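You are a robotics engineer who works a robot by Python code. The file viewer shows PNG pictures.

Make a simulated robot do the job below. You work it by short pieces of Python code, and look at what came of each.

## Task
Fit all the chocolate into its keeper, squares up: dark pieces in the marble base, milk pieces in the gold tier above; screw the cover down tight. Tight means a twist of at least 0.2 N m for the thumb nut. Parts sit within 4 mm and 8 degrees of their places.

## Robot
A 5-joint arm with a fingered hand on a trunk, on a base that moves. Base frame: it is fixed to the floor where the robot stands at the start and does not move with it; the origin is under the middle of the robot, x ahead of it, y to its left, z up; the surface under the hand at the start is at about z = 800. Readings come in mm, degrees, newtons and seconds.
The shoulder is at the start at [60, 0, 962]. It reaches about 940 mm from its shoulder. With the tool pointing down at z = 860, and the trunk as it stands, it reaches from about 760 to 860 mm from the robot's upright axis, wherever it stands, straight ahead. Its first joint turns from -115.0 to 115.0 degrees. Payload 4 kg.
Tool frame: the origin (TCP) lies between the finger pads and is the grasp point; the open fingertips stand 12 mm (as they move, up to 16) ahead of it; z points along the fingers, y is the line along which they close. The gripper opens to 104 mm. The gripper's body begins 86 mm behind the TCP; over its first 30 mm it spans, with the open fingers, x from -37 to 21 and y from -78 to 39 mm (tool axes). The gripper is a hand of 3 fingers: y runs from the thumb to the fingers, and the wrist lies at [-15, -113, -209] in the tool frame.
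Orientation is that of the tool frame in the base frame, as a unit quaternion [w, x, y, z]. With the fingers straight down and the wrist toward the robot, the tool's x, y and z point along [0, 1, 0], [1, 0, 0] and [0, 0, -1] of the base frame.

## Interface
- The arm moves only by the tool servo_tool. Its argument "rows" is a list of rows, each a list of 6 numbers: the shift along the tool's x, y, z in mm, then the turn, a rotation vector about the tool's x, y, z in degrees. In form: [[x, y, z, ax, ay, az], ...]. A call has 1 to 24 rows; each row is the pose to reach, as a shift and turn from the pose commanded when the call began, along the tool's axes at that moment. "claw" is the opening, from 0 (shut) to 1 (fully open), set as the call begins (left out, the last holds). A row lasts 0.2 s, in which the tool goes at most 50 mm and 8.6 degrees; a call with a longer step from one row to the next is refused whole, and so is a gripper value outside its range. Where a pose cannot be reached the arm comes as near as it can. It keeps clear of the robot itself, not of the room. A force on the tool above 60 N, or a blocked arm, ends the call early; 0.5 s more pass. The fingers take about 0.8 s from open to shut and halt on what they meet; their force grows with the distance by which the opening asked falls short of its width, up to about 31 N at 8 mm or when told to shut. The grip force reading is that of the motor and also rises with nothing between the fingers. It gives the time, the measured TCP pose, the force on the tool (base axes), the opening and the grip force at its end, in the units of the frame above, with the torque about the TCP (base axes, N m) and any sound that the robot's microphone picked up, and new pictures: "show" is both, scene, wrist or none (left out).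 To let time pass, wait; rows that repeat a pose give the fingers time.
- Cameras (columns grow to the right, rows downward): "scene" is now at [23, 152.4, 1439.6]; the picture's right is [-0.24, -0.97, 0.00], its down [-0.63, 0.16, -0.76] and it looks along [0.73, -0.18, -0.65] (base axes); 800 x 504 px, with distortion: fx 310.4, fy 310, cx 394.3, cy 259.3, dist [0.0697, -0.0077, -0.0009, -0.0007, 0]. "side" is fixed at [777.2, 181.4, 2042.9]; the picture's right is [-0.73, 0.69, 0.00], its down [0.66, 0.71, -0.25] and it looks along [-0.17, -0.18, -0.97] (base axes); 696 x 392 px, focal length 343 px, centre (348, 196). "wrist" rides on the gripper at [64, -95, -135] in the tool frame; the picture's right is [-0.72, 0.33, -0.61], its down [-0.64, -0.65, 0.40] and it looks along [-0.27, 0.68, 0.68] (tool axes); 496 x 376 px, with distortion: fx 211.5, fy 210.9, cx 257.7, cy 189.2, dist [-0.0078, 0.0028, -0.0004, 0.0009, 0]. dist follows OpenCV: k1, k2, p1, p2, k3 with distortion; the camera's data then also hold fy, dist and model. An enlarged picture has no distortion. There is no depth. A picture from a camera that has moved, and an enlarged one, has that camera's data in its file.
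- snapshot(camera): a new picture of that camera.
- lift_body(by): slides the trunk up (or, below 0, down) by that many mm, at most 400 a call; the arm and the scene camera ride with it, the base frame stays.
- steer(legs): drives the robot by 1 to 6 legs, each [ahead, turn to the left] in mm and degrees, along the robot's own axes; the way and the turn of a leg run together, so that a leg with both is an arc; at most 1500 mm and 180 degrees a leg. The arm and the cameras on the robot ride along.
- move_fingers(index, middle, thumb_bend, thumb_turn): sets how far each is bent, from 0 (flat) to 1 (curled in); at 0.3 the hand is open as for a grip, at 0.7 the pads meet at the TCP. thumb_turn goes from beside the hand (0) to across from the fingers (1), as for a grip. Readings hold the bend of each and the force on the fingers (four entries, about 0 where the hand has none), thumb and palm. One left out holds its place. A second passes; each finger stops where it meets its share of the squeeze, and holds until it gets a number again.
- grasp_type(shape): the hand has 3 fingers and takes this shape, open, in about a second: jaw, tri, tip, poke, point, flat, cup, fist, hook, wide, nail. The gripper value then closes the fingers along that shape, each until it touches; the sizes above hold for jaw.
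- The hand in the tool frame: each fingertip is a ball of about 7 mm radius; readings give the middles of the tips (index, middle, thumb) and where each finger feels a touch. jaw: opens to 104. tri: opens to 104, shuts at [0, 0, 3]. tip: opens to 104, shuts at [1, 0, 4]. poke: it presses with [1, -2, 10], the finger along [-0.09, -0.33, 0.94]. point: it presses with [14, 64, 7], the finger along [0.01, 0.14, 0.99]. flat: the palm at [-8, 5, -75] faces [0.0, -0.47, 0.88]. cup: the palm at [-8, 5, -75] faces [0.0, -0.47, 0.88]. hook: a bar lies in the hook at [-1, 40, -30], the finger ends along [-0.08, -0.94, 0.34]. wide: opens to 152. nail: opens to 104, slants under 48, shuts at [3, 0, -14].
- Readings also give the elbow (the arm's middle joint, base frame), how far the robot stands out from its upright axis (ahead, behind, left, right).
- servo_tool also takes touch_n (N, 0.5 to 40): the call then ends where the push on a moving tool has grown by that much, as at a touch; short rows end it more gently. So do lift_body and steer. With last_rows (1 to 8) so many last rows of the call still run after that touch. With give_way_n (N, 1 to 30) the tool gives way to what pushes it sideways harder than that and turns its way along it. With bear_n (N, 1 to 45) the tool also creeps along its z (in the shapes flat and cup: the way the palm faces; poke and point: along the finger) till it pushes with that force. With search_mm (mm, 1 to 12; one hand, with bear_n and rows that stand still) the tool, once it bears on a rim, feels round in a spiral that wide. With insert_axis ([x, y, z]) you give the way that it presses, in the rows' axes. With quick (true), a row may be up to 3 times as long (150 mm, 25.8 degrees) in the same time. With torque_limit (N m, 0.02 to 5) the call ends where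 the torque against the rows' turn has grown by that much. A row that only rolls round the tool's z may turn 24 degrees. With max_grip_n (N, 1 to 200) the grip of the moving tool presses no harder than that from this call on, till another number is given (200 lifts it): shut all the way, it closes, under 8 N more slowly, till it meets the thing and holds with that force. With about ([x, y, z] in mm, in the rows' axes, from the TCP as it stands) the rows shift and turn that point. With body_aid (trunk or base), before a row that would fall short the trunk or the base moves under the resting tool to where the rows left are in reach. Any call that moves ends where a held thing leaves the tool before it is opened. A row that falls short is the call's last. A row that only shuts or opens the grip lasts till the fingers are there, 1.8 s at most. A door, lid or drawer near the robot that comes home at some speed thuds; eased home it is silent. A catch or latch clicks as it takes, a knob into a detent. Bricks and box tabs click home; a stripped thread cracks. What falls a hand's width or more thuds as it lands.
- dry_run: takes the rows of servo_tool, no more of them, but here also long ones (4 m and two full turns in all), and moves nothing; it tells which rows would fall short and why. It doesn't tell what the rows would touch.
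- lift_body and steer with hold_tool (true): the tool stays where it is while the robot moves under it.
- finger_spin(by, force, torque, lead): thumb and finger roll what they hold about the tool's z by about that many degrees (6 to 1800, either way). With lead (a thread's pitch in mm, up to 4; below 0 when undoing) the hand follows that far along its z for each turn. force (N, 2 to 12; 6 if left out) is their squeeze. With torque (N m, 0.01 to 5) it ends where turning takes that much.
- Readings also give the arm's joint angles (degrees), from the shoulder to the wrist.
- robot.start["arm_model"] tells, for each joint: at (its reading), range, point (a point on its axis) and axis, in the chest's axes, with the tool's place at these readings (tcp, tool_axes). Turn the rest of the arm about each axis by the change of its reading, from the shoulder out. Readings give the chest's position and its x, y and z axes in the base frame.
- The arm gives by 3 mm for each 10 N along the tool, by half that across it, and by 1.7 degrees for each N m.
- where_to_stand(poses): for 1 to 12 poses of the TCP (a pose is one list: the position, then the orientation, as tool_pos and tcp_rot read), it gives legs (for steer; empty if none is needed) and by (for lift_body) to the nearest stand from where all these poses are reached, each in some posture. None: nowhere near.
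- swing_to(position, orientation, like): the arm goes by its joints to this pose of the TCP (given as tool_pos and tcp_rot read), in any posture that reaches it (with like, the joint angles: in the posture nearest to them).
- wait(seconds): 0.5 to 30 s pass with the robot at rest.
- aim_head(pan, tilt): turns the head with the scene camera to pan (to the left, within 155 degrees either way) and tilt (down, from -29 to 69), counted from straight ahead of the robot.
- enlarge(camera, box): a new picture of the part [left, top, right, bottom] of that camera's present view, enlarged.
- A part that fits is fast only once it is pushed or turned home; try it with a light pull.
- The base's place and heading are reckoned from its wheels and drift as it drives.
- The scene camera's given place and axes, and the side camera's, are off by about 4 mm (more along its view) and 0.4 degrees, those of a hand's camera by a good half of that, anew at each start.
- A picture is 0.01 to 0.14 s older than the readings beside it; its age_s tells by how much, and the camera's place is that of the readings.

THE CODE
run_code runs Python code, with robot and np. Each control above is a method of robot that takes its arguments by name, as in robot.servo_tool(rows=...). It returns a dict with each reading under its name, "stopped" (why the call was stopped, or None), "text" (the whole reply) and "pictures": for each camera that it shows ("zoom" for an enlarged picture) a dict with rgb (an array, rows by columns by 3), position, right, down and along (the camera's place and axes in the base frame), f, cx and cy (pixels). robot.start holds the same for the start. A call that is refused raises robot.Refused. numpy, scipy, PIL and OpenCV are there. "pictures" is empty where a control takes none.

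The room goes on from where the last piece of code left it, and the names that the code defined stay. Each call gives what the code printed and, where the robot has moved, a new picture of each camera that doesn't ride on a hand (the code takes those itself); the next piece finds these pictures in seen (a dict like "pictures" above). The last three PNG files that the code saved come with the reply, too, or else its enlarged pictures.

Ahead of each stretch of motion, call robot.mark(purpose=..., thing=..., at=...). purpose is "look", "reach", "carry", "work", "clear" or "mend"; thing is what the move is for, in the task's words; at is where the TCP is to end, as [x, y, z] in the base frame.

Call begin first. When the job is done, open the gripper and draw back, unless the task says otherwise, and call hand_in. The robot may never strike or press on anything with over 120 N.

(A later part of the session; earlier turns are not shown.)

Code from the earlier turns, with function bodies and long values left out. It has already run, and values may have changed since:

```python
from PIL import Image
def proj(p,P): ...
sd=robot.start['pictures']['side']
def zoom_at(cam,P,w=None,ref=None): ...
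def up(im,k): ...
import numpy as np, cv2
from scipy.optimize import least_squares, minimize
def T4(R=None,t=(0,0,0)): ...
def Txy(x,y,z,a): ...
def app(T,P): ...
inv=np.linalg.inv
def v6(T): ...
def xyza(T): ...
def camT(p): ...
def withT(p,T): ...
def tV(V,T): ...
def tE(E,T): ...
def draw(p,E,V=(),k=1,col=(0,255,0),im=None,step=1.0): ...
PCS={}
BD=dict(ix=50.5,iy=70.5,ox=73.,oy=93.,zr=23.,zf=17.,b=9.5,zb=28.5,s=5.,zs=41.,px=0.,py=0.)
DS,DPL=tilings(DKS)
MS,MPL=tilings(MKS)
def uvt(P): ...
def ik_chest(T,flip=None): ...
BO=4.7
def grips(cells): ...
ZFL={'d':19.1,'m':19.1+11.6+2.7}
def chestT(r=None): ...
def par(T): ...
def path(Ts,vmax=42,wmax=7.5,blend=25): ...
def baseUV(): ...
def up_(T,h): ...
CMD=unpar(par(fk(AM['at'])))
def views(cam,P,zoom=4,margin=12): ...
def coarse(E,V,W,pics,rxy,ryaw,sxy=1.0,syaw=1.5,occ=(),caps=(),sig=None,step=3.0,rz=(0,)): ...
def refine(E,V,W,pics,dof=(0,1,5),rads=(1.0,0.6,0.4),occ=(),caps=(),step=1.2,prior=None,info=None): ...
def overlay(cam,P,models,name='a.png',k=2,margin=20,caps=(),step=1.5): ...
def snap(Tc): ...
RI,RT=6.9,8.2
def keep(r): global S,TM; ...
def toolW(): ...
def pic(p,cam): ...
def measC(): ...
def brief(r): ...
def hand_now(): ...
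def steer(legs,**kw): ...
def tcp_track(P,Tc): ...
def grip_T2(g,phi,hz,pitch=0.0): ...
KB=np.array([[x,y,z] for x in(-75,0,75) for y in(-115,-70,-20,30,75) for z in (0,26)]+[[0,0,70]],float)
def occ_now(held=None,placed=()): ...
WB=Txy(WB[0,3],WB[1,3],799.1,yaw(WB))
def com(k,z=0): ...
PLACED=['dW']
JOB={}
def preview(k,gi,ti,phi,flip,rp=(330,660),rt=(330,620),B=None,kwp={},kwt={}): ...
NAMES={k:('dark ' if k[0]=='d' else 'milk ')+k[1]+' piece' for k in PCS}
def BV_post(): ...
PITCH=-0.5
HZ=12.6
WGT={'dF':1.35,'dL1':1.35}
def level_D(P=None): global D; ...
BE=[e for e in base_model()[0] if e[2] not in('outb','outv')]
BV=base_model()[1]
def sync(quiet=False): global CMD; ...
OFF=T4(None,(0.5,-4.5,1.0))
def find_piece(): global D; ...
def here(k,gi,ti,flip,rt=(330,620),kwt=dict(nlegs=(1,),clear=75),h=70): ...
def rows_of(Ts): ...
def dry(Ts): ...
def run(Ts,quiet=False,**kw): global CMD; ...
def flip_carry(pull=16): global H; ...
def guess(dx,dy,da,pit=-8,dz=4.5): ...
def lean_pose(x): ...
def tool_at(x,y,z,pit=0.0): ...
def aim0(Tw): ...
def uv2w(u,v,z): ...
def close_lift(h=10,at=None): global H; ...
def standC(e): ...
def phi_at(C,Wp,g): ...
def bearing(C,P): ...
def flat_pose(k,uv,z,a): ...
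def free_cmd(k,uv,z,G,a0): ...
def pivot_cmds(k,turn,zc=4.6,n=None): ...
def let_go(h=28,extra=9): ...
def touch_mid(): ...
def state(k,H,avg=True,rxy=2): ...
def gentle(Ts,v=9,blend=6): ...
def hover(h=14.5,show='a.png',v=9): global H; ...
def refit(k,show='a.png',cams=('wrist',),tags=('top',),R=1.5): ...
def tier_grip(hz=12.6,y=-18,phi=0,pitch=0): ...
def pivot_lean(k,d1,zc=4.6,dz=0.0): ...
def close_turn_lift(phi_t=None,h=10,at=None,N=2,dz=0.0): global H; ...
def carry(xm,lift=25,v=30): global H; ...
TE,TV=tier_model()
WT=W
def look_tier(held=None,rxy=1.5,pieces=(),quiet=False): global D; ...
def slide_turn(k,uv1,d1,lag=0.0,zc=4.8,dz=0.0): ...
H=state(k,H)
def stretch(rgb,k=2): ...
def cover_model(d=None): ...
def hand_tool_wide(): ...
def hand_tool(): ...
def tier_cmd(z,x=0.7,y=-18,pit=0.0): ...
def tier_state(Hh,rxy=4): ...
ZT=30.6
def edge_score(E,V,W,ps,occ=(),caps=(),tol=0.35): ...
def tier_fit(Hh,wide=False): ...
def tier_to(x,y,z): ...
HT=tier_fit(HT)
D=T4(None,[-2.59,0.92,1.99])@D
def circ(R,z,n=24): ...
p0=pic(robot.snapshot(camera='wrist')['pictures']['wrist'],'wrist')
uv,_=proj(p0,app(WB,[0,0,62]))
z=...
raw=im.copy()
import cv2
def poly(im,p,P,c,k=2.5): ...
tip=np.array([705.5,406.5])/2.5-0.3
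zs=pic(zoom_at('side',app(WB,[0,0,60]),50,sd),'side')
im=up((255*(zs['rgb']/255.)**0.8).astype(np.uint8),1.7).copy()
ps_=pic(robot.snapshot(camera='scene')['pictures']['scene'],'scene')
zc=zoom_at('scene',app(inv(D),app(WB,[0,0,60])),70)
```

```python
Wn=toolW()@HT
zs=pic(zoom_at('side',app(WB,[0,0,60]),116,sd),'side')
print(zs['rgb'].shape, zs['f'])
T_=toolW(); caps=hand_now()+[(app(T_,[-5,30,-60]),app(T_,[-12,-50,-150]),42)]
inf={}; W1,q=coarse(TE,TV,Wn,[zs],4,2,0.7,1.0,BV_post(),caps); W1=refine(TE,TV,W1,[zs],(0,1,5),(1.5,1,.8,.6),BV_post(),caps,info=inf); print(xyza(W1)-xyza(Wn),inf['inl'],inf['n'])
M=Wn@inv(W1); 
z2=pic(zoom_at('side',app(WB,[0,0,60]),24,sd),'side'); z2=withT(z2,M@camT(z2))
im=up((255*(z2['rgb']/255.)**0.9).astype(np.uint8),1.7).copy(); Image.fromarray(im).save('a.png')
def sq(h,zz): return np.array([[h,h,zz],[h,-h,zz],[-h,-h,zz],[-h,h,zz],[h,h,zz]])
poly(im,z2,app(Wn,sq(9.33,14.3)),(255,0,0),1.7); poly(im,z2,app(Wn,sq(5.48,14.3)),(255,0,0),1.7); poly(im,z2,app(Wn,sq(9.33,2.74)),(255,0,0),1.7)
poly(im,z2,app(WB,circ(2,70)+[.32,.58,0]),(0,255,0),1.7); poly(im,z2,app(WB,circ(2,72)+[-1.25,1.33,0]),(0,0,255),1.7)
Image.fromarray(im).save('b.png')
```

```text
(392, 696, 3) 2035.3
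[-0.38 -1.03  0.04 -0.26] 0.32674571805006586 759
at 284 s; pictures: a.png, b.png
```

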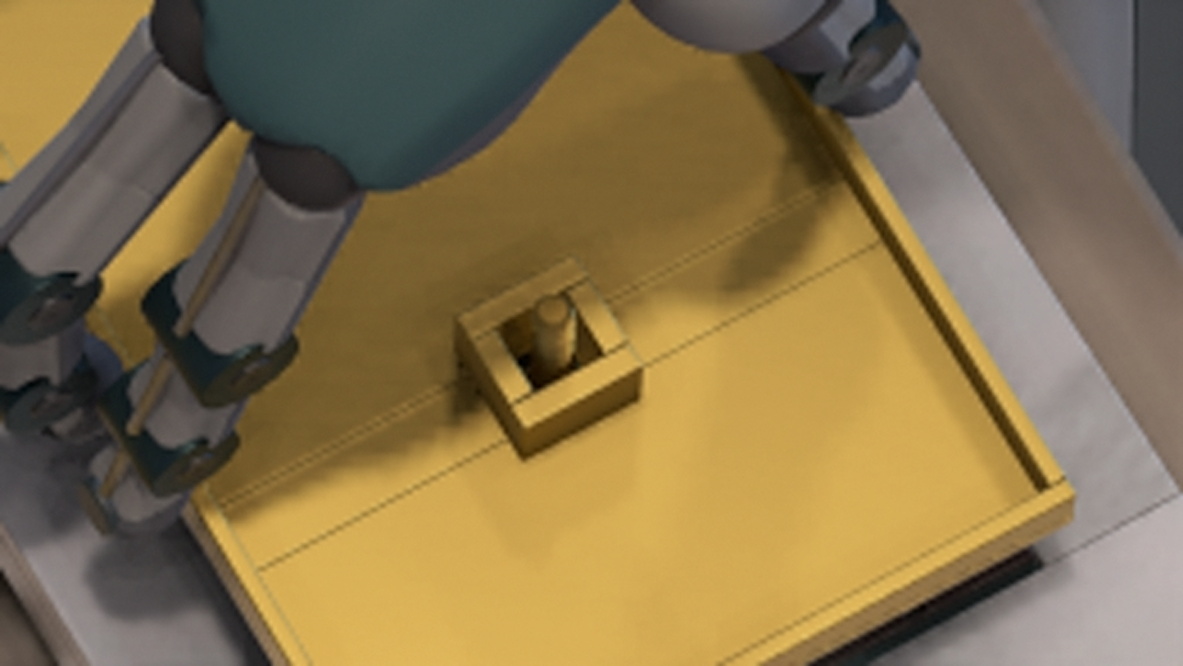

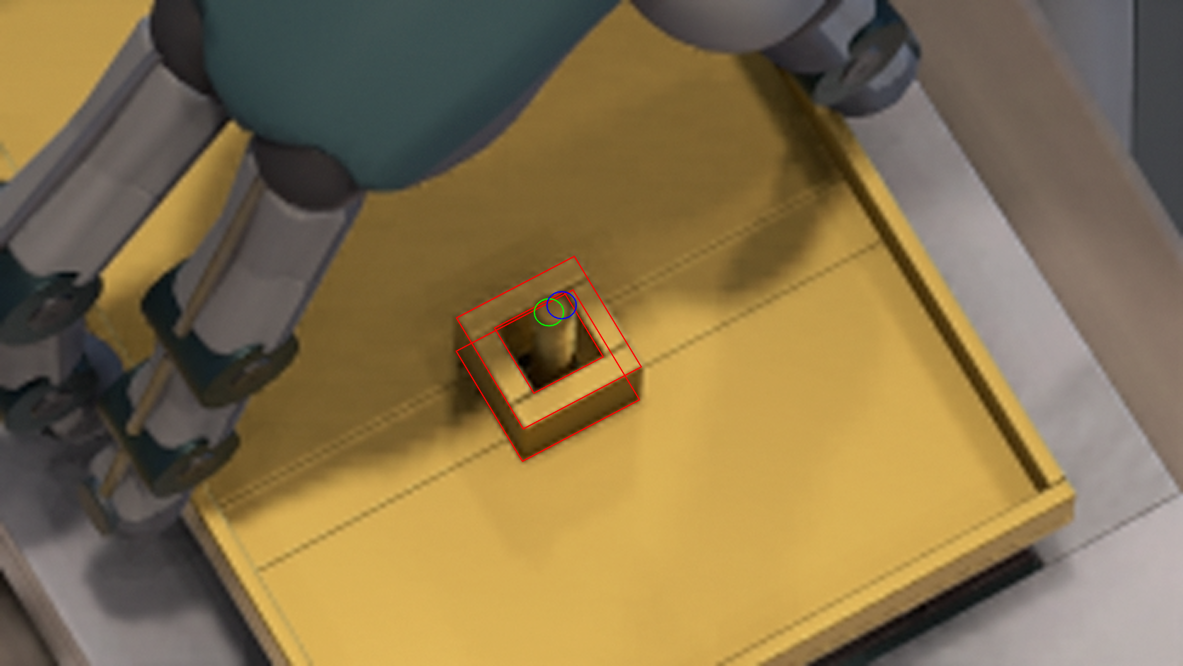

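```python
D=T4(None,-WB[:3,:3]@[-0.47,0.95,0])@D
print(v6(inv(WB)@toolW()@HT))
T1=tier_to(0,0,45.3); T2=tier_to(0,0,37)
robot.mark(purpose='carry',thing='gold tier',at=[float(a) for a in (chestT()@tier_to(0,0,30.6))[:3,3]])
r=run(gentle([CMD,T1,T2],v=2.5,blend=1),touch_n=3)
if r['stopped']: sync()
print(v6(inv(WB)@toolW()@HT)); HT2=tier_fit(HT)
z=zoom_at('wrist',app(inv(D),app(WB,[0,0,55])),100); Image.fromarray(up(z['rgb'],2)).save('a.png')
```

```text
[ 0.95 -0.61 46.59 -1.85  0.03 -0.22]
  t 285.4 stop None F [-0.3, 0.6, -1.4] w 101.9 grip 12.3 ff [7.3, 4.3, 0.1, 0.0, 11.4, 0.0] q [87.7, 29.1, 0.0, 136.8, 0.0, -24.5, 0.9] touch [[5.2, 49.8, 2.5], [-10.7, 49.3, 3.7], [0.2, -56.0, -0.3]]
   track err (world) [ 3.54 -1.54  1.75] [0.25 0.13 0.08]
[ 1.37 -1.36 37.91 -1.76  0.1  -0.27]
   sleeve in tool [16.88 -2.84 12.92] in base [ 1.37 -1.37 37.87 -1.82  0.07 -0.29] score 0.91
at 285 s; pictures: scene, side, a.png
```

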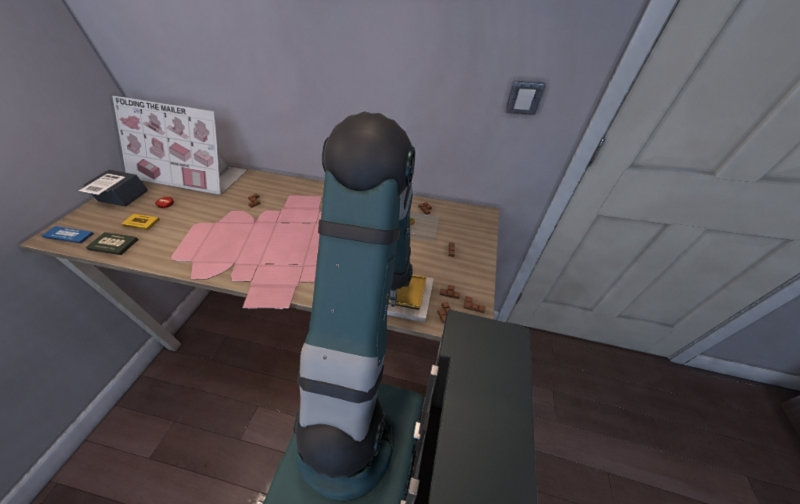

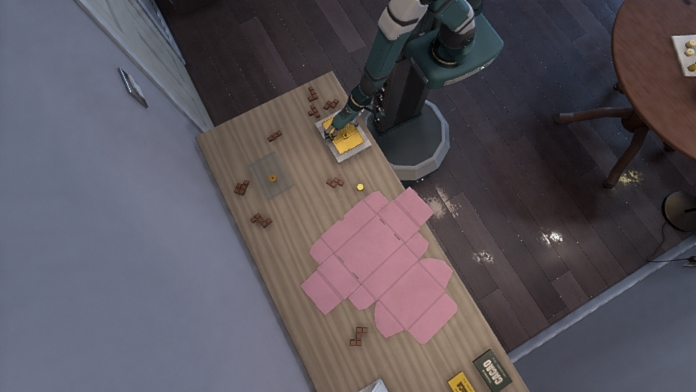

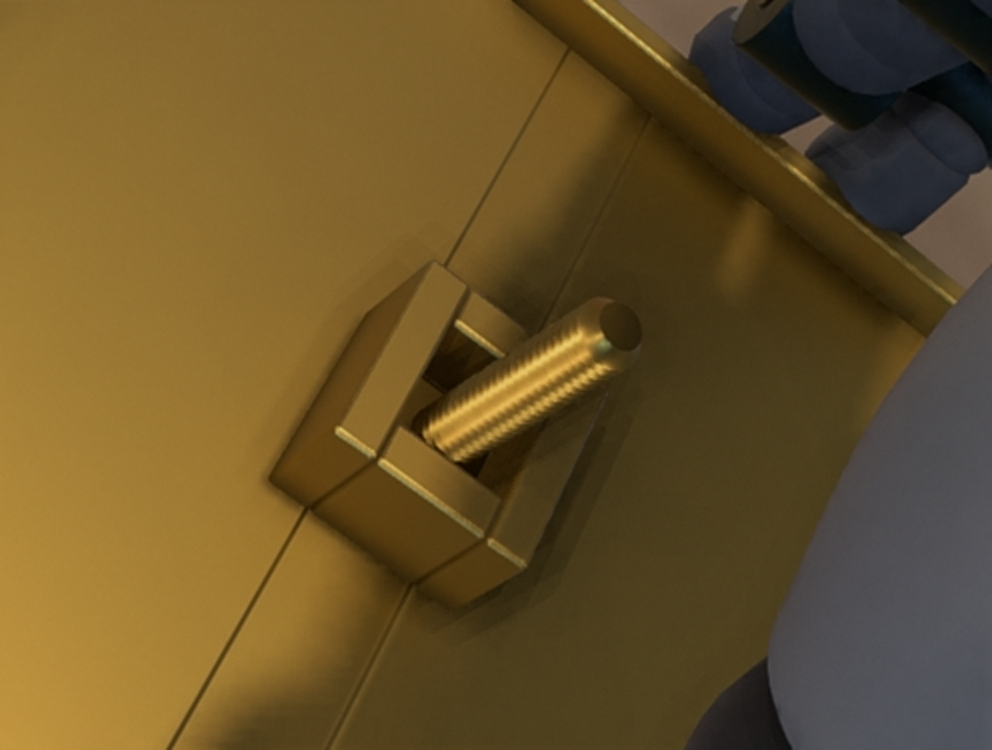

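```python
T2=tier_to(0.8,-0.7,29.3)
r=run(gentle([CMD,T2],v=2.2,blend=1),touch_n=2.5)
if r['stopped']: sync()
print(v6(inv(WB)@toolW()@HT)); HT2=tier_fit(HT); print(r['torque'])
z=zoom_at('wrist',app(inv(D),app(WB,[0,0,50])),260); Image.fromarray(up(z['rgb'],2)).save('a.png')
```

```text
t 287.0 stop stopped in row 5: the force on the tool changed by as much as was asked; the commanded pose now lies on the row's line, as far along as the tool got F [-0.8, -1.3, -1.2] w 101.8 grip 11.7 ff [7.3, 4.4, 0.0, 0.0, 11.2, 0.1] q [87.7, 30.4, 0.0, 136.7, 0.0, -25.5, 1.0] touch [[5.8, 49.8, 3.3], [-11.4, 50.7, 4.1], [-1.1, -55.6, -0.6]]
   track err (world) [0. 0. 0.] [0. 0. 0.]
   sync [ 0.28 -3.82  0.46 -0.28  0.02 -0.01] rms 0.30 mis -0.04 track [-0.28  3.82 -0.44  0.28 -0.02  0.01] tips [  5.9  55.1   3.9 -11.   56.1   4.   -1.1 -62.    1.1]
[-0.1  -0.17 30.83 -1.79  0.1  -0.29]
   sleeve in tool [16.74 -2.85 12.33] in base [-0.12 -0.34 31.38 -0.26  0.19 -0.02] score 0.82
[0.02, 0.03, 0.01]
at 287 s; pictures: scene, side, a.png
```

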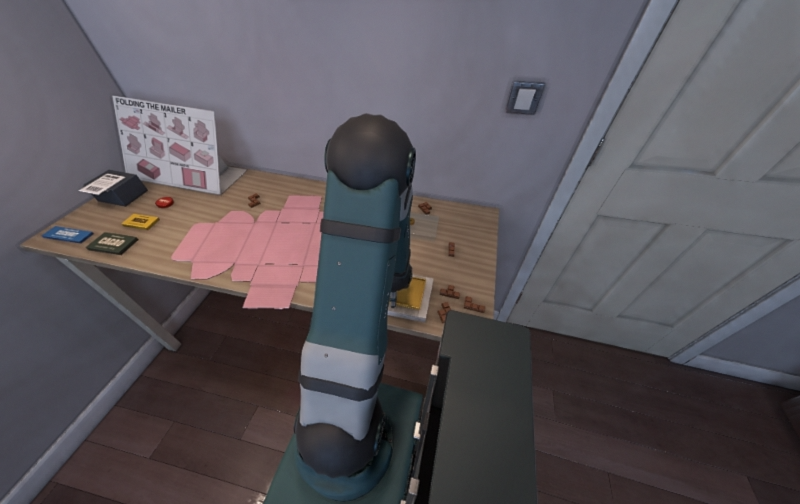

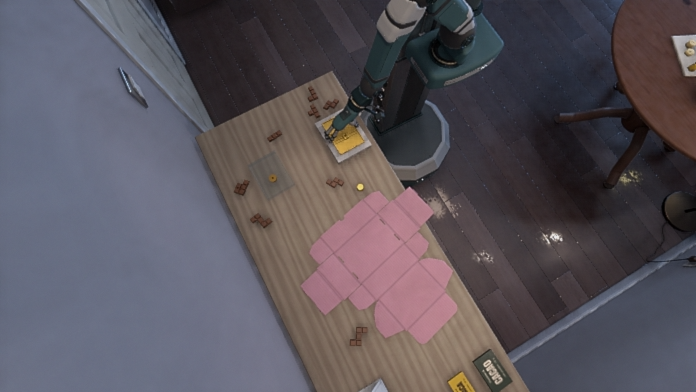

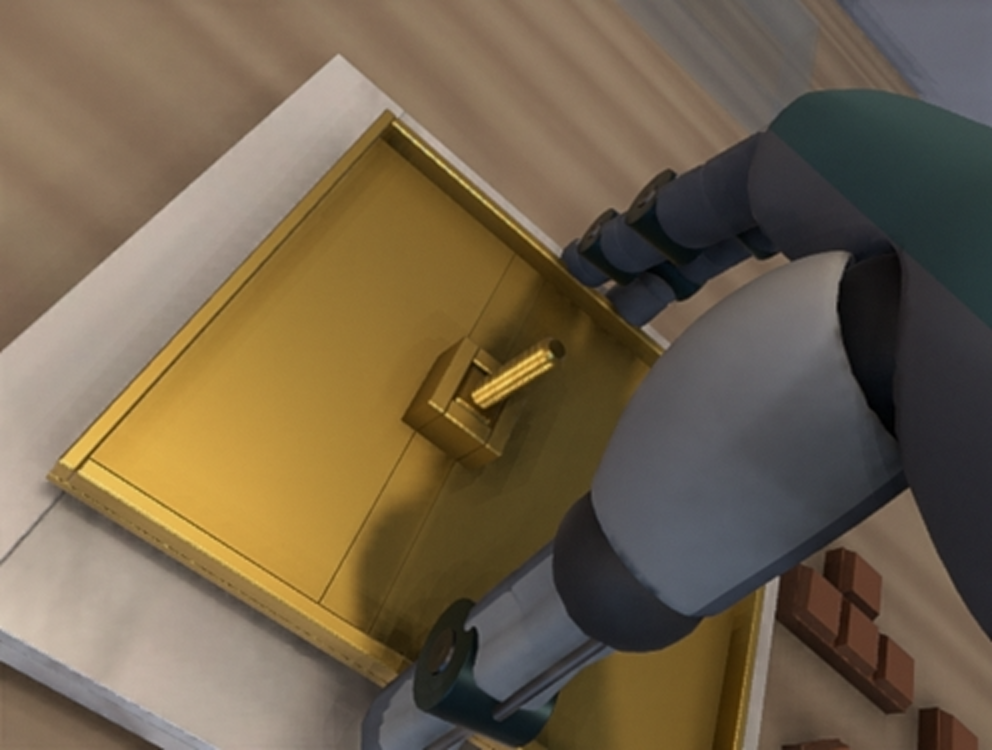

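```python
print(ZFL,ZT,HZ,PITCH,OFF,WGT,RT,RI,BO)
for k in PCS:
    if k[0]=='m': print(k,PCS[k]['cells'],uvt(app(PCS[k]['T'],com(k))),xyza(PCS[k]['T']))
print(baseUV(),par(CMD),NAMES)
```

```text
{'d': 18.9, 'm': 33.400000000000006} 30.6 12.6 -0.5 [[ 1.   0.   0.   0.5]
 [ 0.   1.   0.  -4.5]
 [ 0.   0.   1.   1. ]
 [ 0.   0.   0.   1. ]] {'dF': 1.35, 'dL1': 1.35} 8.2 6.9 4.7
mZ1 [(0, 0), (-1, 0), (-1, -1), (-1, -2), (-2, -2)] [755.84 537.78] [893.15 335.76 800.71 -44.28]
mZ2 [(0, 0), (-1, 0), (-1, 1), (-1, 2), (-2, 2)] [873.9   18.85] [ 870.6  -217.67  800.71   -3.09]
mP [(0, 0), (0, 1), (-1, 0), (-1, 1), (-2, 1)] [ 884.35 -128.52] [ 845.37 -345.04  800.71   28.24]
mI [(0, 0), (-1, 0), (-2, 0)] [ 684.13 -257.79] [ 619.56 -420.67  800.71   -7.36]
mS1 [(0, 0), (0, 1), (-1, 1), (-1, 2)] [567.99  22.62] [ 571.26 -134.19  800.71   16.1 ]
mS2 [(0, 0), (-1, 0), (-1, 1), (-2, 1)] [ 426.11 -272.3 ] [ 368.04 -372.83  800.71   15.97]
mT [(0, 0), (0, -1), (0, -2), (1, -1)] [ 500.6  -277.18] [ 417.86 -371.17  800.71  -16.24]
mL [(0, 0), (-1, 0), (-1, -1), (-1, -2)] [ 470.69 -347.96] [ 389.35 -442.98  800.71  -16.74]
[  10.32 -211.74   89.04] [ 438.2   -85.6  -270.    141.22    1.05] {'dW': 'dark W piece', 'dI': 'dark I piece', 'dF': 'dark F piece', 'dL1': 'dark L piece', 'dS1': 'dark S piece', 'dS2': 'dark S piece', 'dX': 'dark X piece', 'mZ1': 'milk Z piece', 'mZ2': 'milk Z piece', 'mP': 'milk P piece', 'mI': 'milk I piece', 'mS1': 'milk S piece', 'mS2': 'milk S piece', 'dL2': 'dark L piece', 'mT': 'milk T piece', 'mL': 'milk L piece', 'tier': 'gold tier'}
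at 287 s; pictures: none, as the robot has not moved
```

```python
print(len(MS),len(DS))
robot.mark(purpose='clear',thing='gold tier',at=[float(a) for a in (chestT()@up_(measC(),70))[:3,3]])
r=run([CMD,CMD,snap(up_(CMD,2))]+path([snap(up_(CMD,2)),snap(up_(CMD,70))],vmax=25),claw=0.82)
r=keep(robot.grasp_type(shape='tip')); brief(r)
WT_OLD=WT.copy(); WT=WB@T4(None,(0,0,ZT))
p0=robot.snapshot(camera='wrist')['pictures']['wrist']; Image.fromarray(up(p0['rgb'],2)).save('a.png')
```

```text
1 1
  t 290.0 stop None F [-0.2, 1.0, 0.3] w 125.0 grip 0.1 ff [0.1, 0.0, 0.0, 0.1, 0.1, 0.1] q [87.7, 17.4, 0.0, 138.0, 0.0, -13.9, 0.9] touch None
   track err (world) [ 2.69 -2.68 -1.35] [ 0.38  0.   -0.  ]
  t 290.9 stop None F [0.4, 0.0, 0.0] w 99.2 grip 0.1 ff [0.1, 0.0, 0.0, 0.0, 0.0, 0.0] q [87.7, 17.5, 0.0, 137.9, 0.0, -13.9, 0.9] touch None
at 291 s; pictures: scene, side, a.png
```

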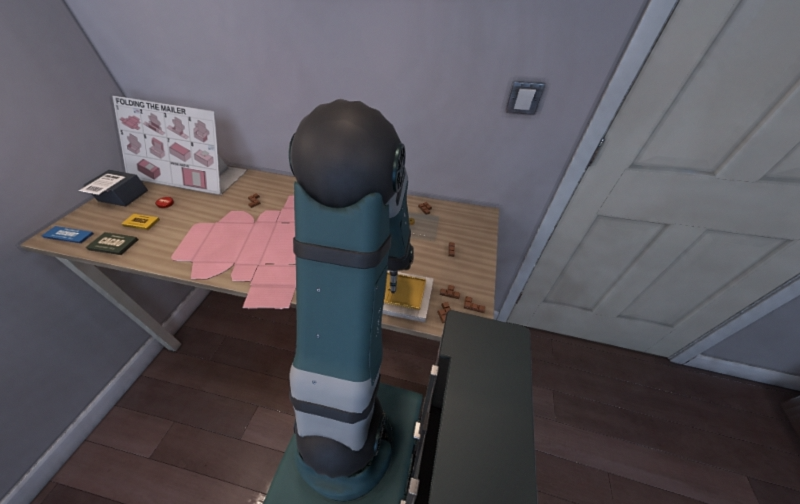

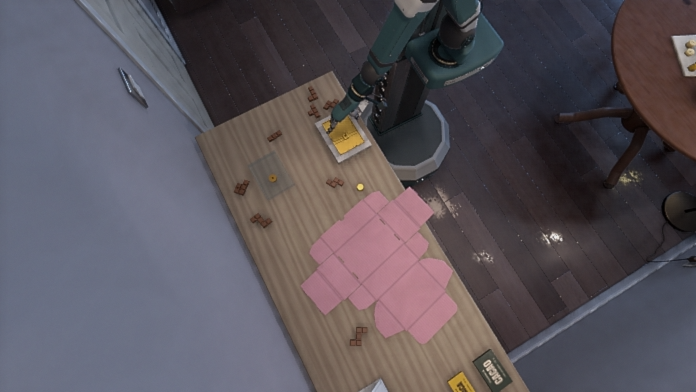

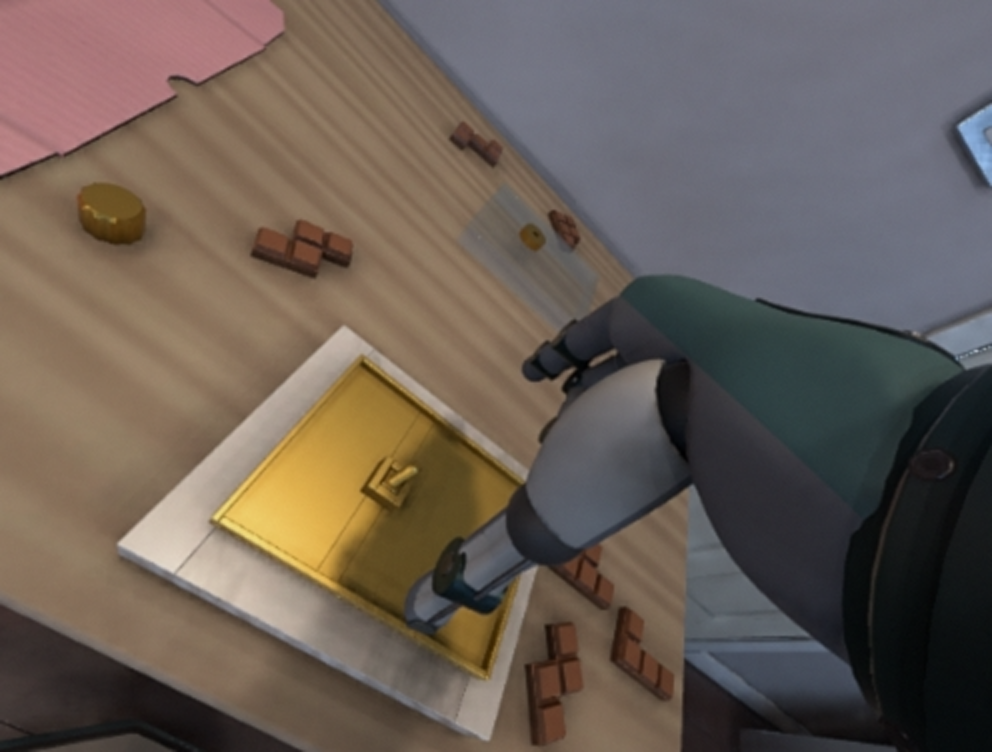

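```python
print([(e[2],np.round(e[0],1).tolist(),np.round(e[1],1).tolist()) for e in BE]); print([(e[2],np.round(e[0],1).tolist(),np.round(e[1],1).tolist()) for e in TE])
level_D(); p0,ps=views('wrist',app(WB,KB),4.0); caps=hand_now()
BEo=[e for e in BE if max(abs(e[0][0]),abs(e[1][0]))>60 or max(abs(e[0][1]+20),abs(e[1][1]+20))>85]
print(len(BEo))
inf={}; Wb,q=coarse(BEo,BV,WB,ps,3,2,1.0,1.0,tV(TV,WT),caps,rz=(-2,0,2)); Wb=refine(BEo,BV,Wb,ps,(0,1,2,5),(1.5,1,.6,.4,.3),tV(TV,WT),caps,info=inf); print('base',v6(inv(WB)@Wb),inf,edge_score(BEo,BV,Wb,ps,tV(TV,WT),caps))
for dz in (-1,0,1,2):
    W=Wb@T4(None,(0,0,ZT+dz)); W,q=coarse(TE,TV,W,ps,2,2,0.5,1.0,BV_post(),caps); W=refine(TE,TV,W,ps,(0,1,2,5),(1,.6,.4,.3),BV_post(),caps,info=inf); W6=refine(TE,TV,W,ps,(0,1,2,3,4,5),(.6,.4,.3),BV_post(),caps)
    print('tier in base',v6(inv(Wb)@W),'%.2f'%edge_score(TE,TV,W,ps,BV_post(),caps),v6(inv(Wb)@W6),'%.2f'%edge_score(TE,TV,W6,ps,BV_post(),caps))
overlay('wrist',app(WB,KB),[(*(lambda E,V,W:([(app(W,e[0]),app(W,e[1]))+tuple(e[2:]) for e in E],tV(V,W)))(TE,TV,W),(255,0,0)),(*(lambda E,V,W:([(app(W,e[0]),app(W,e[1]))+tuple(e[2:]) for e in E],tV(V,W)))(BEo,BV,Wb),(0,255,0))],'a.png',k=2.5,margin=5,step=3);
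```

```text
[('in', [-50.6, -90.6, 25.5], [50.6, -90.6, 25.5]), ('in', [50.6, -90.6, 25.5], [50.6, 50.6, 25.5]), ('in', [50.6, 50.6, 25.5], [-50.6, 50.6, 25.5]), ('in', [-50.6, 50.6, 25.5], [-50.6, -90.6, 25.5]), ('infl', [-50.6, -90.6, 19.2], [50.6, -90.6, 19.2]), ('infl', [50.6, -90.6, 19.2], [50.6, 50.6, 19.2]), ('infl', [50.6, 50.6, 19.2], [-50.6, 50.6, 19.2]), ('infl', [-50.6, 50.6, 19.2], [-50.6, -90.6, 19.2]), ('out', [-73.1, -113.1, 25.5], [73.1, -113.1, 25.5]), ('out', [73.1, -113.1, 25.5], [73.1, 73.1, 25.5]), ('out', [73.1, 73.1, 25.5], [-73.1, 73.1, 25.5]), ('out', [-73.1, 73.1, 25.5], [-73.1, -113.1, 25.5]), ('blk', [-9.2, -9.2, 29.3], [9.3, -9.2, 29.3]), ('blk', [9.3, -9.2, 29.3], [9.3, 9.3, 29.3]), ('blk', [9.3, 9.3, 29.3], [-9.2, 9.3, 29.3]), ('blk', [-9.2, 9.3, 29.3], [-9.2, -9.2, 29.3]), ('blk', [-9.2, -9.2, 19.2], [9.3, -9.2, 19.2]), ('blk', [9.3, -9.2, 19.2], [9.3, 9.3, 19.2]), ('blk', [9.3, 9.3, 19.2], [-9.2, 9.3, 19.2]), ('blk', [-9.2, 9.3, 19.2], [-9.2, -9.2, 19.2]), ('blk', [-9.2, -9.2, 19.2], [-9.2, -9.2, 29.3]), ('blk', [-9.2, 9.3, 19.2], [-9.2, 9.3, 29.3]), ('blk', [9.3, -9.2, 19.2], [9.3, -9.2, 29.3]), ('blk', [9.3, 9.3, 19.2], [9.3, 9.3, 29.3]), ('sq', [-4.7, -4.7, 43.7], [4.9, -4.7, 43.7]), ('sq', [4.9, -4.7, 43.7], [4.9, 4.9, 43.7]), ('sq', [4.9, 4.9, 43.7], [-4.7, 4.9, 43.7]), ('sq', [-4.7, 4.9, 43.7], [-4.7, -4.7, 43.7]), ('sq', [-4.7, -4.7, 29.3], [-4.7, -4.7, 43.7]), ('sq', [-4.7, 4.9, 29.3], [-4.7, 4.9, 43.7]), ('sq', [4.9, -4.7, 29.3], [4.9, -4.7, 43.7]), ('sq', [4.9, 4.9, 29.3], [4.9, 4.9, 43.7])]
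[('in', [-50.7, -90.6, 9.3], [50.7, -90.6, 9.3]), ('in', [50.7, -90.6, 9.3], [50.7, 50.6, 9.3]), ('in', [50.7, 50.6, 9.3], [-50.7, 50.6, 9.3]), ('in', [-50.7, 50.6, 9.3], [-50.7, -90.6, 9.3]), ('infl', [-50.7, -90.6, 2.7], [50.7, -90.6, 2.7]), ('infl', [50.7, -90.6, 2.7], [50.7, 50.6, 2.7]), ('infl', [50.7, 50.6, 2.7], [-50.7, 50.6, 2.7]), ('infl', [-50.7, 50.6, 2.7], [-50.7, -90.6, 2.7]), ('out', [-53.4, -93.3, 9.3], [53.4, -93.3, 9.3]), ('out', [53.4, -93.3, 9.3], [53.4, 53.3, 9.3]), ('out', [53.4, 53.3, 9.3], [-53.4, 53.3, 9.3]), ('out', [-53.4, 53.3, 9.3], [-53.4, -93.3, 9.3]), ('outb', [-53.4, -93.3, 0.0], [53.4, -93.3, 0.0]), ('outb', [53.4, -93.3, 0.0], [53.4, 53.3, 0.0]), ('outb', [53.4, 53.3, 0.0], [-53.4, 53.3, 0.0]), ('outb', [-53.4, 53.3, 0.0], [-53.4, -93.3, 0.0]), ('outv', [-53.4, -93.3, 0.0], [-53.4, -93.3, 9.3]), ('outv', [-53.4, 53.3, 0.0], [-53.4, 53.3, 9.3]), ('outv', [53.4, -93.3, 0.0], [53.4, -93.3, 9.3]), ('outv', [53.4, 53.3, 0.0], [53.4, 53.3, 9.3]), ('blk', [-9.4, -9.3, 14.3], [9.3, -9.3, 14.3]), ('blk', [9.3, -9.3, 14.3], [9.3, 9.3, 14.3]), ('blk', [9.3, 9.3, 14.3], [-9.4, 9.3, 14.3]), ('blk', [-9.4, 9.3, 14.3], [-9.4, -9.3, 14.3]), ('blk', [-9.4, -9.3, 2.7], [9.3, -9.3, 2.7]), ('blk', [9.3, -9.3, 2.7], [9.3, 9.3, 2.7]), ('blk', [9.3, 9.3, 2.7], [-9.4, 9.3, 2.7]), ('blk', [-9.4, 9.3, 2.7], [-9.4, -9.3, 2.7]), ('blk', [-9.4, -9.3, 2.7], [-9.4, -9.3, 14.3]), ('blk', [-9.4, 9.3, 2.7], [-9.4, 9.3, 14.3]), ('blk', [9.3, -9.3, 2.7], [9.3, -9.3, 14.3]), ('blk', [9.3, 9.3, 2.7], [9.3, 9.3, 14.3]), ('sq', [-5.5, -5.5, 14.3], [5.5, -5.5, 14.3]), ('sq', [5.5, -5.5, 14.3], [5.5, 5.5, 14.3]), ('sq', [5.5, 5.5, 14.3], [-5.5, 5.5, 14.3]), ('sq', [-5.5, 5.5, 14.3], [-5.5, -5.5, 14.3])]
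4
base [-2.1  -1.9   1.53  0.    0.   -0.09] {'inl': np.float64(0.8765182186234818), 'n': 494, 'med': 0.014960820637331219} 0.7334801762114538
tier in base [ 1.97  0.97 28.38  0.    0.   -0.19] 0.90 [ 1.81  1.05 28.8   0.22  0.29 -0.13] 0.94
tier in base [-0.63  0.94 32.    0.    0.   -0.23] 0.54 [ 0.22  1.03 29.81  0.16 -1.28 -0.17] 0.78
tier in base [-0.63  0.94 32.    0.    0.   -0.23] 0.54 [ 0.22  1.03 29.81  0.16 -1.28 -0.17] 0.78
tier in base [-0.63  0.94 32.    0.    0.   -0.23] 0.53 [ 0.22  1.03 29.81  0.16 -1.28 -0.17] 0.78
at 291 s; pictures: a.png
```

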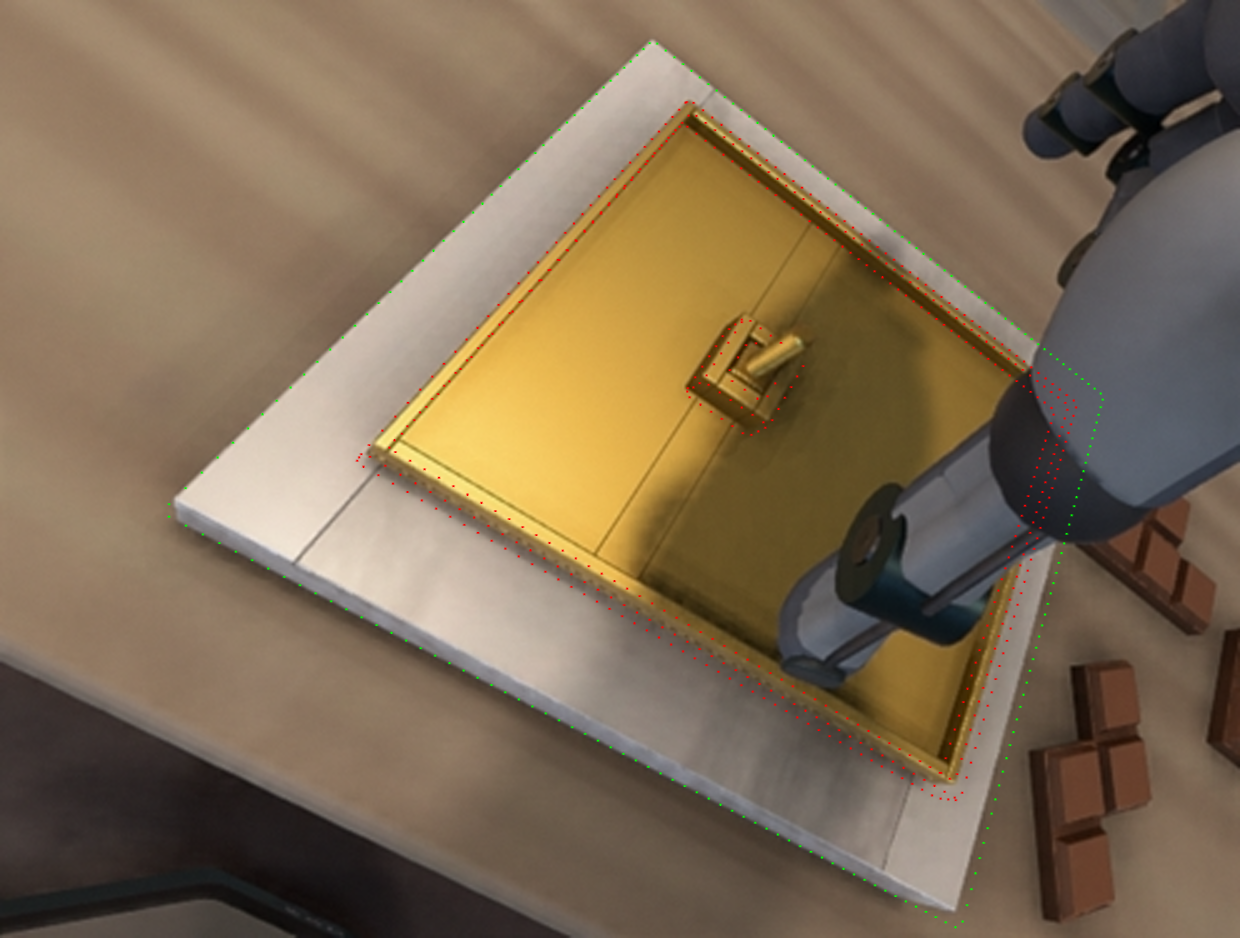

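```python
def tE(E,W): return [(app(W,e[0]),app(W,e[1]))+tuple(e[2:]) for e in E]
Wt_=refine(TE,TV,Wb@Txy(1.97,.97,28.38,-.19),ps,(0,1,2,3,4,5),(.6,.4,.3,.3),BV_post(),caps); print('tier',v6(inv(WT)@Wt_),edge_score(TE,TV,Wt_,ps,BV_post(),caps))
for dz in (-1.5,-.7,0,.7,1.5):
    W=refine(BEo,BV,Wt_@T4(None,(0,0,-ZT+dz)),ps,(0,1,2,5),(.8,.5,.3,.3),tV(TV,Wt_),caps,info=inf); print('tier in base',v6(inv(W)@Wt_),'%.2f'%edge_score(BEo,BV,W,ps,tV(TV,Wt_),caps),inf['inl'])
overlay('wrist',app(WB,KB),[(tE(TE,Wt_),tV(TV,Wt_),(255,0,0)),(tE(BEo,W),tV(BV,W),(0,255,0))],'a.png',k=2.5,margin=5,step=3);
```

```text
tier [-0.29 -0.85 -0.27  0.22  0.29 -0.22] 0.9354466372538662
tier in base [ 0.01  0.86 30.71  0.    0.   -0.2 ] 0.73 0.8565656565656565
tier in base [ 0.01  0.86 30.71  0.   -0.   -0.2 ] 0.73 0.8606060606060606
tier in base [ 0.01  0.86 30.71  0.    0.   -0.2 ] 0.73 0.8606060606060606
tier in base [-0.86  0.73 31.83 -0.   -0.   -0.18] 0.94 0.9634888438133874
tier in base [-0.86  0.73 31.83 -0.   -0.   -0.18] 0.94 0.9634888438133874
at 291 s; pictures: a.png
```

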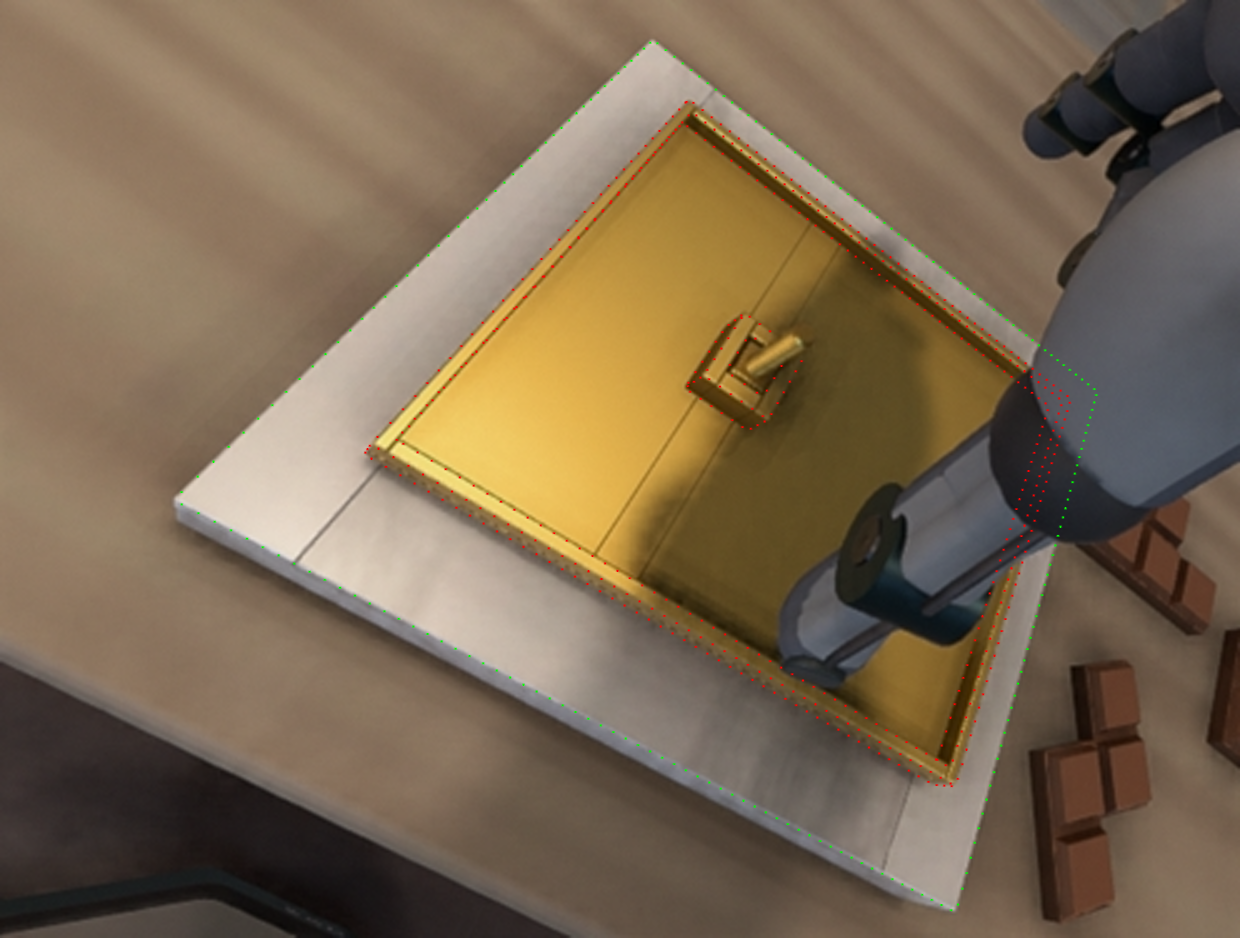

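```python
import time; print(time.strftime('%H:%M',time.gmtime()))
ZT=31.3; ZFL['m']=ZT+2.74; WT=WB@T4(None,(0,0,ZT)); HZ=13.2; PITCH=-0.2
TINB=Txy(-0.7,0.7,31.5,-0.19)
def seg(a,b,t): return (np.array(a,float),np.array(b,float),t)+tuple(BEo[0][3:])
print(BEo[0])
BEx=BEo+[seg([sx*54,y,25.53],[sx*73,y,25.53],'seam') for sx in(-1,1) for y in (50.6,-90.6)][:0]+[seg(e[0]*[1,1,0],e[1]*[1,1,0],'outb') for e in BEo]
def look_tier2(held=None,placed=(),rxy=1.5,quiet=False,upd=True):
    global D,TINB
    level_D(); p0,ps=views('wrist',app(WB,KB),4.0); occ=occ_now(held,[k for k in placed if k[0]=='m'])+BV_post(); caps=hand_now(); q=0
    Bi=inv(TINB); E=TE+tE(BEo,Bi); V=TV+tV(BV[:-3],Bi); W0=WT
    if rxy>2: W0,q=coarse(E,V,WT,ps,rxy,2,1.0,1.0,occ,caps,rz=(-2,0,2))
    ray_=app(W0,[0,-20,5])-p0['position']; ray_/=np.linalg.norm(ray_); res=[]
    for s in (0,-2,2,-4,4):
        W=T4(None,ray_*s)@W0
        if s or rxy<=2: W,_=coarse(E,V,W,ps,1.5,1,0.5,0.5,occ,caps)
        W=refine(E,V,W,ps,(0,1,2,5),(1.0,.6,.4),occ,caps,step=1.6); W=refine(E,V,W,ps,(0,1,2,3,4,5),(.5,.3),occ,caps,step=1.6,prior=(9,9,9,.15,.15,3)); res.append((edge_score(E,V,W,ps,occ,caps),W))
        if res[-1][0]>0.86: break
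    sc,W=max(res,key=lambda t:t[0]); inf={}
    W1=refine(TE,V,W,ps,(0,1,2,3,4,5),(.6,.4,.3,.3),occ,caps,info=inf,prior=(9,9,9,.15,.15,3)); s1=edge_score(TE,V,W1,ps,occ,caps)
    if not quiet: print('   tier seen off by',xyza(W1)-xyza(WT),'tilt',v6(inv(WT)@W1)[3:5],'q %.2f score %.2f/%.2f (%d) inl %.2f n %d'%(q,sc,s1,len(res),inf['inl'],inf['n']),'alone-joint',v6(inv(W)@W1)[[0,1,2,5]])
    assert s1>0.6,s1
    if upd: D=WT@inv(W1)@D
def trayV(k): return tV(BV,WB) if k[0]=='d' else tV(TV,WT)+BV_post()
def look_tray(k,held=True,rxy=1.5): look_tier2((k,H) if held else None,PLACED,rxy=rxy)
look_tier2(); look_tier2(rxy=6)
for gi,g in enumerate(grips(PCS['mS2']['cells'])): print(gi,g['kind'],g['a'],g['b'],round(g['L']),round(g['off'],1))
for gi in (0,2):
  for phi in (-12,-20,-28):
    print(gi,phi); preview('mS2',gi,0,phi,False,rp=(330,640),rt=(330,660),kwp=dict(nlegs=(1,2),clear=65),kwt=dict(nlegs=(1,2),clear=65,hw=0.003))
```

```text
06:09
((-73.1, -113.1, 25.533704943798053), (73.1, -113.1, 25.533704943798053), 'out')
Traceback (most recent call last):
  File "code180", line 6, in <module>
    BEx=BEo+[seg([sx*54,y,25.53],[sx*73,y,25.53],'seam') for sx in(-1,1) for y in (50.6,-90.6)][:0]+[seg(e[0]*[1,1,0],e[1]*[1,1,0],'outb') for e in BEo]
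                                                                                                         ~~~~^~~~~~~~
TypeError: can't multiply sequence by non-int of type 'list'
at 291 s; pictures: none, as the robot has not moved
```

```python
def look_tier2(held=None,placed=(),rxy=1.5,quiet=False,upd=True):
    global D,TINB
    level_D(); p0,ps=views('wrist',app(WB,KB),4.0); occ=occ_now(held,[k for k in placed if k[0]=='m'])+BV_post(); caps=hand_now(); q=0
    Bi=inv(TINB); E=TE+tE(BEo,Bi); V=TV+tV(BV[:-3],Bi); W0=WT
    if rxy>2: W0,q=coarse(E,V,WT,ps,rxy,2,1.0,1.0,occ,caps,rz=(-2,0,2))
    ray_=app(W0,[0,-20,5])-p0['position']; ray_/=np.linalg.norm(ray_); res=[]
    for s in (0,-2,2,-4,4):
        W=T4(None,ray_*s)@W0
        if s or rxy<=2: W,_=coarse(E,V,W,ps,1.5,1,0.5,0.5,occ,caps)
        W=refine(E,V,W,ps,(0,1,2,5),(1.0,.6,.4),occ,caps,step=1.6); W=refine(E,V,W,ps,(0,1,2,3,4,5),(.5,.3),occ,caps,step=1.6,prior=(9,9,9,.15,.15,3)); res.append((edge_score(E,V,W,ps,occ,caps),W))
        if res[-1][0]>0.86: break
    sc,W=max(res,key=lambda t:t[0]); inf={}
    W1=refine(TE,V,W,ps,(0,1,2,3,4,5),(.6,.4,.3,.3),occ,caps,info=inf,prior=(9,9,9,.15,.15,3)); s1=edge_score(TE,V,W1,ps,occ,caps)
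    if not quiet: print('   tier seen off by',xyza(W1)-xyza(WT),'tilt',v6(inv(WT)@W1)[3:5],'q %.2f score %.2f/%.2f (%d) inl %.2f n %d'%(q,sc,s1,len(res),inf['inl'],inf['n']),'alone-joint',v6(inv(W)@W1)[[0,1,2,5]])
    assert s1>0.6,s1
    if upd: D=WT@inv(W1)@D
def trayV(k): return tV(BV,WB) if k[0]=='d' else tV(TV,WT)+BV_post()
def look_tray(k,held=True,rxy=1.5): look_tier2((k,H) if held else None,PLACED,rxy=rxy)
t0=time.time(); look_tier2(); look_tier2(rxy=6); print(time.time()-t0)
for gi,g in enumerate(grips(PCS['mS2']['cells'])): print(gi,g['kind'],g['a'],g['b'],round(g['L']),round(g['off'],1))
for gi in (0,2):
  for phi in (-12,-20,-28):
    print(gi,phi); preview('mS2',gi,0,phi,False,rp=(330,640),rt=(330,660),kwp=dict(nlegs=(1,2),clear=65),kwt=dict(nlegs=(1,2),clear=65,hw=0.003))
```

```text
tier seen off by [-0.47 -0.77 -0.97 -0.22] tilt [0.22 0.29] q 0.00 score 0.93/0.94 (3) inl 0.66 n 1236 alone-joint [-0.11  0.01  0.33  0.02]
   tier seen off by [ 0.13 -0.15 -0.    0.  ] tilt [0.21 0.29] q 2.09 score 0.93/0.94 (1) inl 0.65 n 1237 alone-joint [-0.11  0.01  0.32  0.02]
7.2367682456970215
0 flat [-34.7   2. ] [14.7  2. ] 49 8.0
1 flat [14.7  2. ] [-34.7   2. ] 49 8.0
2 flat [-54.7  18. ] [-5.3 18. ] 49 8.0
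3 flat [-5.3 18. ] [-54.7  18. ] 49 8.0
4 flat [-20.  -14.7] [-20.   34.7] 49 0.0
5 flat [-20.   34.7] [-20.  -14.7] 49 0.0
6 corner [-5.3 14.7] [-34.7   5.3] 31 0.0
7 corner [-34.7   5.3] [-5.3 14.7] 31 0.0
0 -12
mS2 flat L 54 post clear 27
legs [[-242.1, -4.83]] end [  -4. -453.   84.] rho 330 q1 70 az 14.9 clear 77 cost 2.2
legs [[-110.5, 49.81], [-464.6, -6.63]] end [ 336. -905.  128.] rho 660 q1 52 az 75.8 clear 71 cost 6.5
   hand u max 496 v max 49
0 -20
mS2 flat L 54 post clear 21
legs [[-24.0, -18.46], [-147.0, 6.49]] end [ -35. -376.   77.] rho 330 q1 71 az 5.9 clear 91 cost 3.7
legs [[-134.1, 44.24], [-430.0, -3.12]] end [ 201. -878.  118.] rho 660 q1 52 az 66.9 clear 100 cost 6.0
   hand u max 547 v max 41
0 -28
mS2 flat L 54 post clear 16
legs [[136.8, -24.97], [-248.1, 3.64]] end [ -60. -306.   68.] rho 330 q1 70 az -1.6 clear 95 cost 4.7
legs [[-141.2, 42.56], [-426.1, 0.59]] end [  89. -843.  111.] rho 660 q1 52 az 59.4 clear 136 cost 5.8
   hand u max 595 v max 63
2 -12
mS2 flat L 54 post clear 15
legs [[-241.2, -28.87]] end [ -53. -442.   60.] rho 330 q1 46 az 14.9 clear 83 cost 3.3
legs [[11.1, 65.87], [-619.5, 1.79]] end [ 320. -925.  128.] rho 660 q1 52 az 75.8 clear 77 cost 7.6
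   hand u max 470 v max 227
2 -20
mS2 flat L 54 post clear 10
legs [[42.9, -26.88], [-218.5, 8.36]] end [ -67. -371.   71.] rho 330 q1 65 az 5.9 clear 95 cost 4.5
legs [[-113.2, 50.1], [-483.1, -1.49]] end [ 186. -898.  119.] rho 660 q1 52 az 66.9 clear 124 cost 6.4
   hand u max 570 v max 95
2 -28
mS2 flat L 54 post clear 6
legs [[199.7, -29.74], [-318.0, 3.68]] end [ -90. -300.   63.] rho 330 q1 65 az -1.6 clear 95 cost 5.5
legs [[-128.5, 47.36], [-469.8, 1.71]] end [  75. -862.  112.] rho 660 q1 53 az 59.4 clear 161 cost 6.2
   hand u max 622 v max 103
at 291 s; pictures: 2068_zoom.png, 2069_zoom.png, 2070_zoom.png
```

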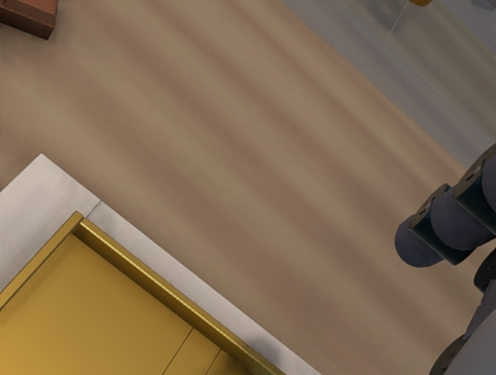

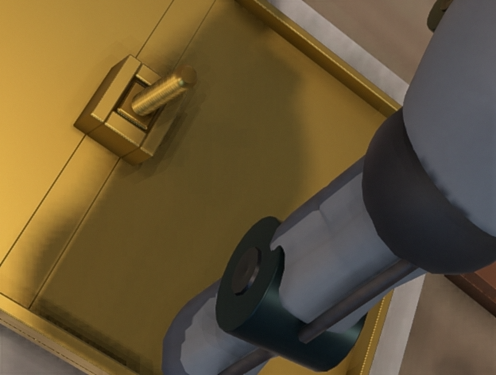

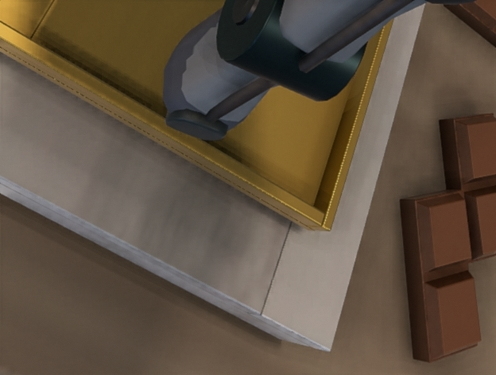

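```python
def go_pick2(lead=(),first='drive',mark=True):
    k=JOB['k']; g=JOB['g']; a=JOB['pick']; Tp=PCS[k]['T']@grip_T2(g,JOB['phi'],HZ,PITCH); JOB.pop('Wt',None)
    if mark: robot.mark(purpose='reach',thing=NAMES[k],at=[float(x) for x in (inv(D)@Tp)[:3,3]])
    if a['legs'] and first=='drive': r=steer(a['legs']); assert not r['stopped']
    r=run(path([CMD]+list(lead)+[JOB['Tpre']]),claw=min(1,(g['L']-15.2+(13 if g['kind']=='corner' else 11))/103.5)); assert not r['stopped']
    if a['legs'] and first!='drive': r=steer(a['legs']); assert not r['stopped']
    find_piece()
a,b=preview('mS2',0,0,-14,False,rp=(338,640),rt=(330,640),kwp=dict(nlegs=(1,),clear=65),kwt=dict(nlegs=(1,2),clear=70,hw=0.003))
print(par(CMD),par(JOB['Tpre']),ik_chest(JOB['Tpre'])[0],tcp_track(a['P'],CMD)[::3].round(0))
go_pick2()
```

```text
mS2 flat L 54 post clear 26
legs [[-225.5, -21.77]] end [ -36. -431.   67.] rho 338 q1 55 az 12.5 clear 82 cost 2.7
legs [[-40.9, 62.42], [-530.6, -0.31]] end [ 309. -877.  130.] rho 640 q1 56 az 73.4 clear 70 cost 7.2
   hand u max 495 v max 169
[ 438.2   -85.6  -200.    141.19    1.05] [ 462.04  -54.79 -218.69  140.59  -22.26] [ 54.87  22.97   0.   133.55   0.   -15.93 -22.26] [[ 448. -123.  913.]
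 [ 451. -208.  913.]
 [ 447. -292.  913.]
 [ 436. -375.  913.]
 [ 419. -458.  913.]]
  t 293.0 stop None F [-0.2, -0.5, 0.7] w 99.1 grip 0.0 ff [0.0, 0.0, 0.0, 0.0, 0.0, 0.2] q [87.7, 17.4, 0.0, 138.0, 0.0, -13.9, 1.0] touch None
   base [ -38.22 -431.     67.32] track [ 0.45 -5.51  1.8 ]
  t 295.3 stop None F [0.4, -0.1, -0.4] w 49.7 grip 0.1 ff [0.0, 0.0, 0.1, 0.0, 0.1, 0.1] q [54.9, 22.9, 0.0, 133.6, 0.0, -15.9, -22.1] touch None
   track err (world) [ 2.47  1.07 -0.25] [0.18 0.17 0.08]
   mS2 moved [-0.34  3.81 -2.51] rot [0.   0.   0.13] q 1.84 inl 0.89 n 445
   mS2 moved [-0.04  0.01  0.17] rot [ 0.    0.   -0.04] q 0.00 inl 0.86 n 445
   phi -13.6 [ 54.26  37.4    0.   131.55   0.   -28.42 -21.93]
at 295 s; pictures: scene, side, a.png
```

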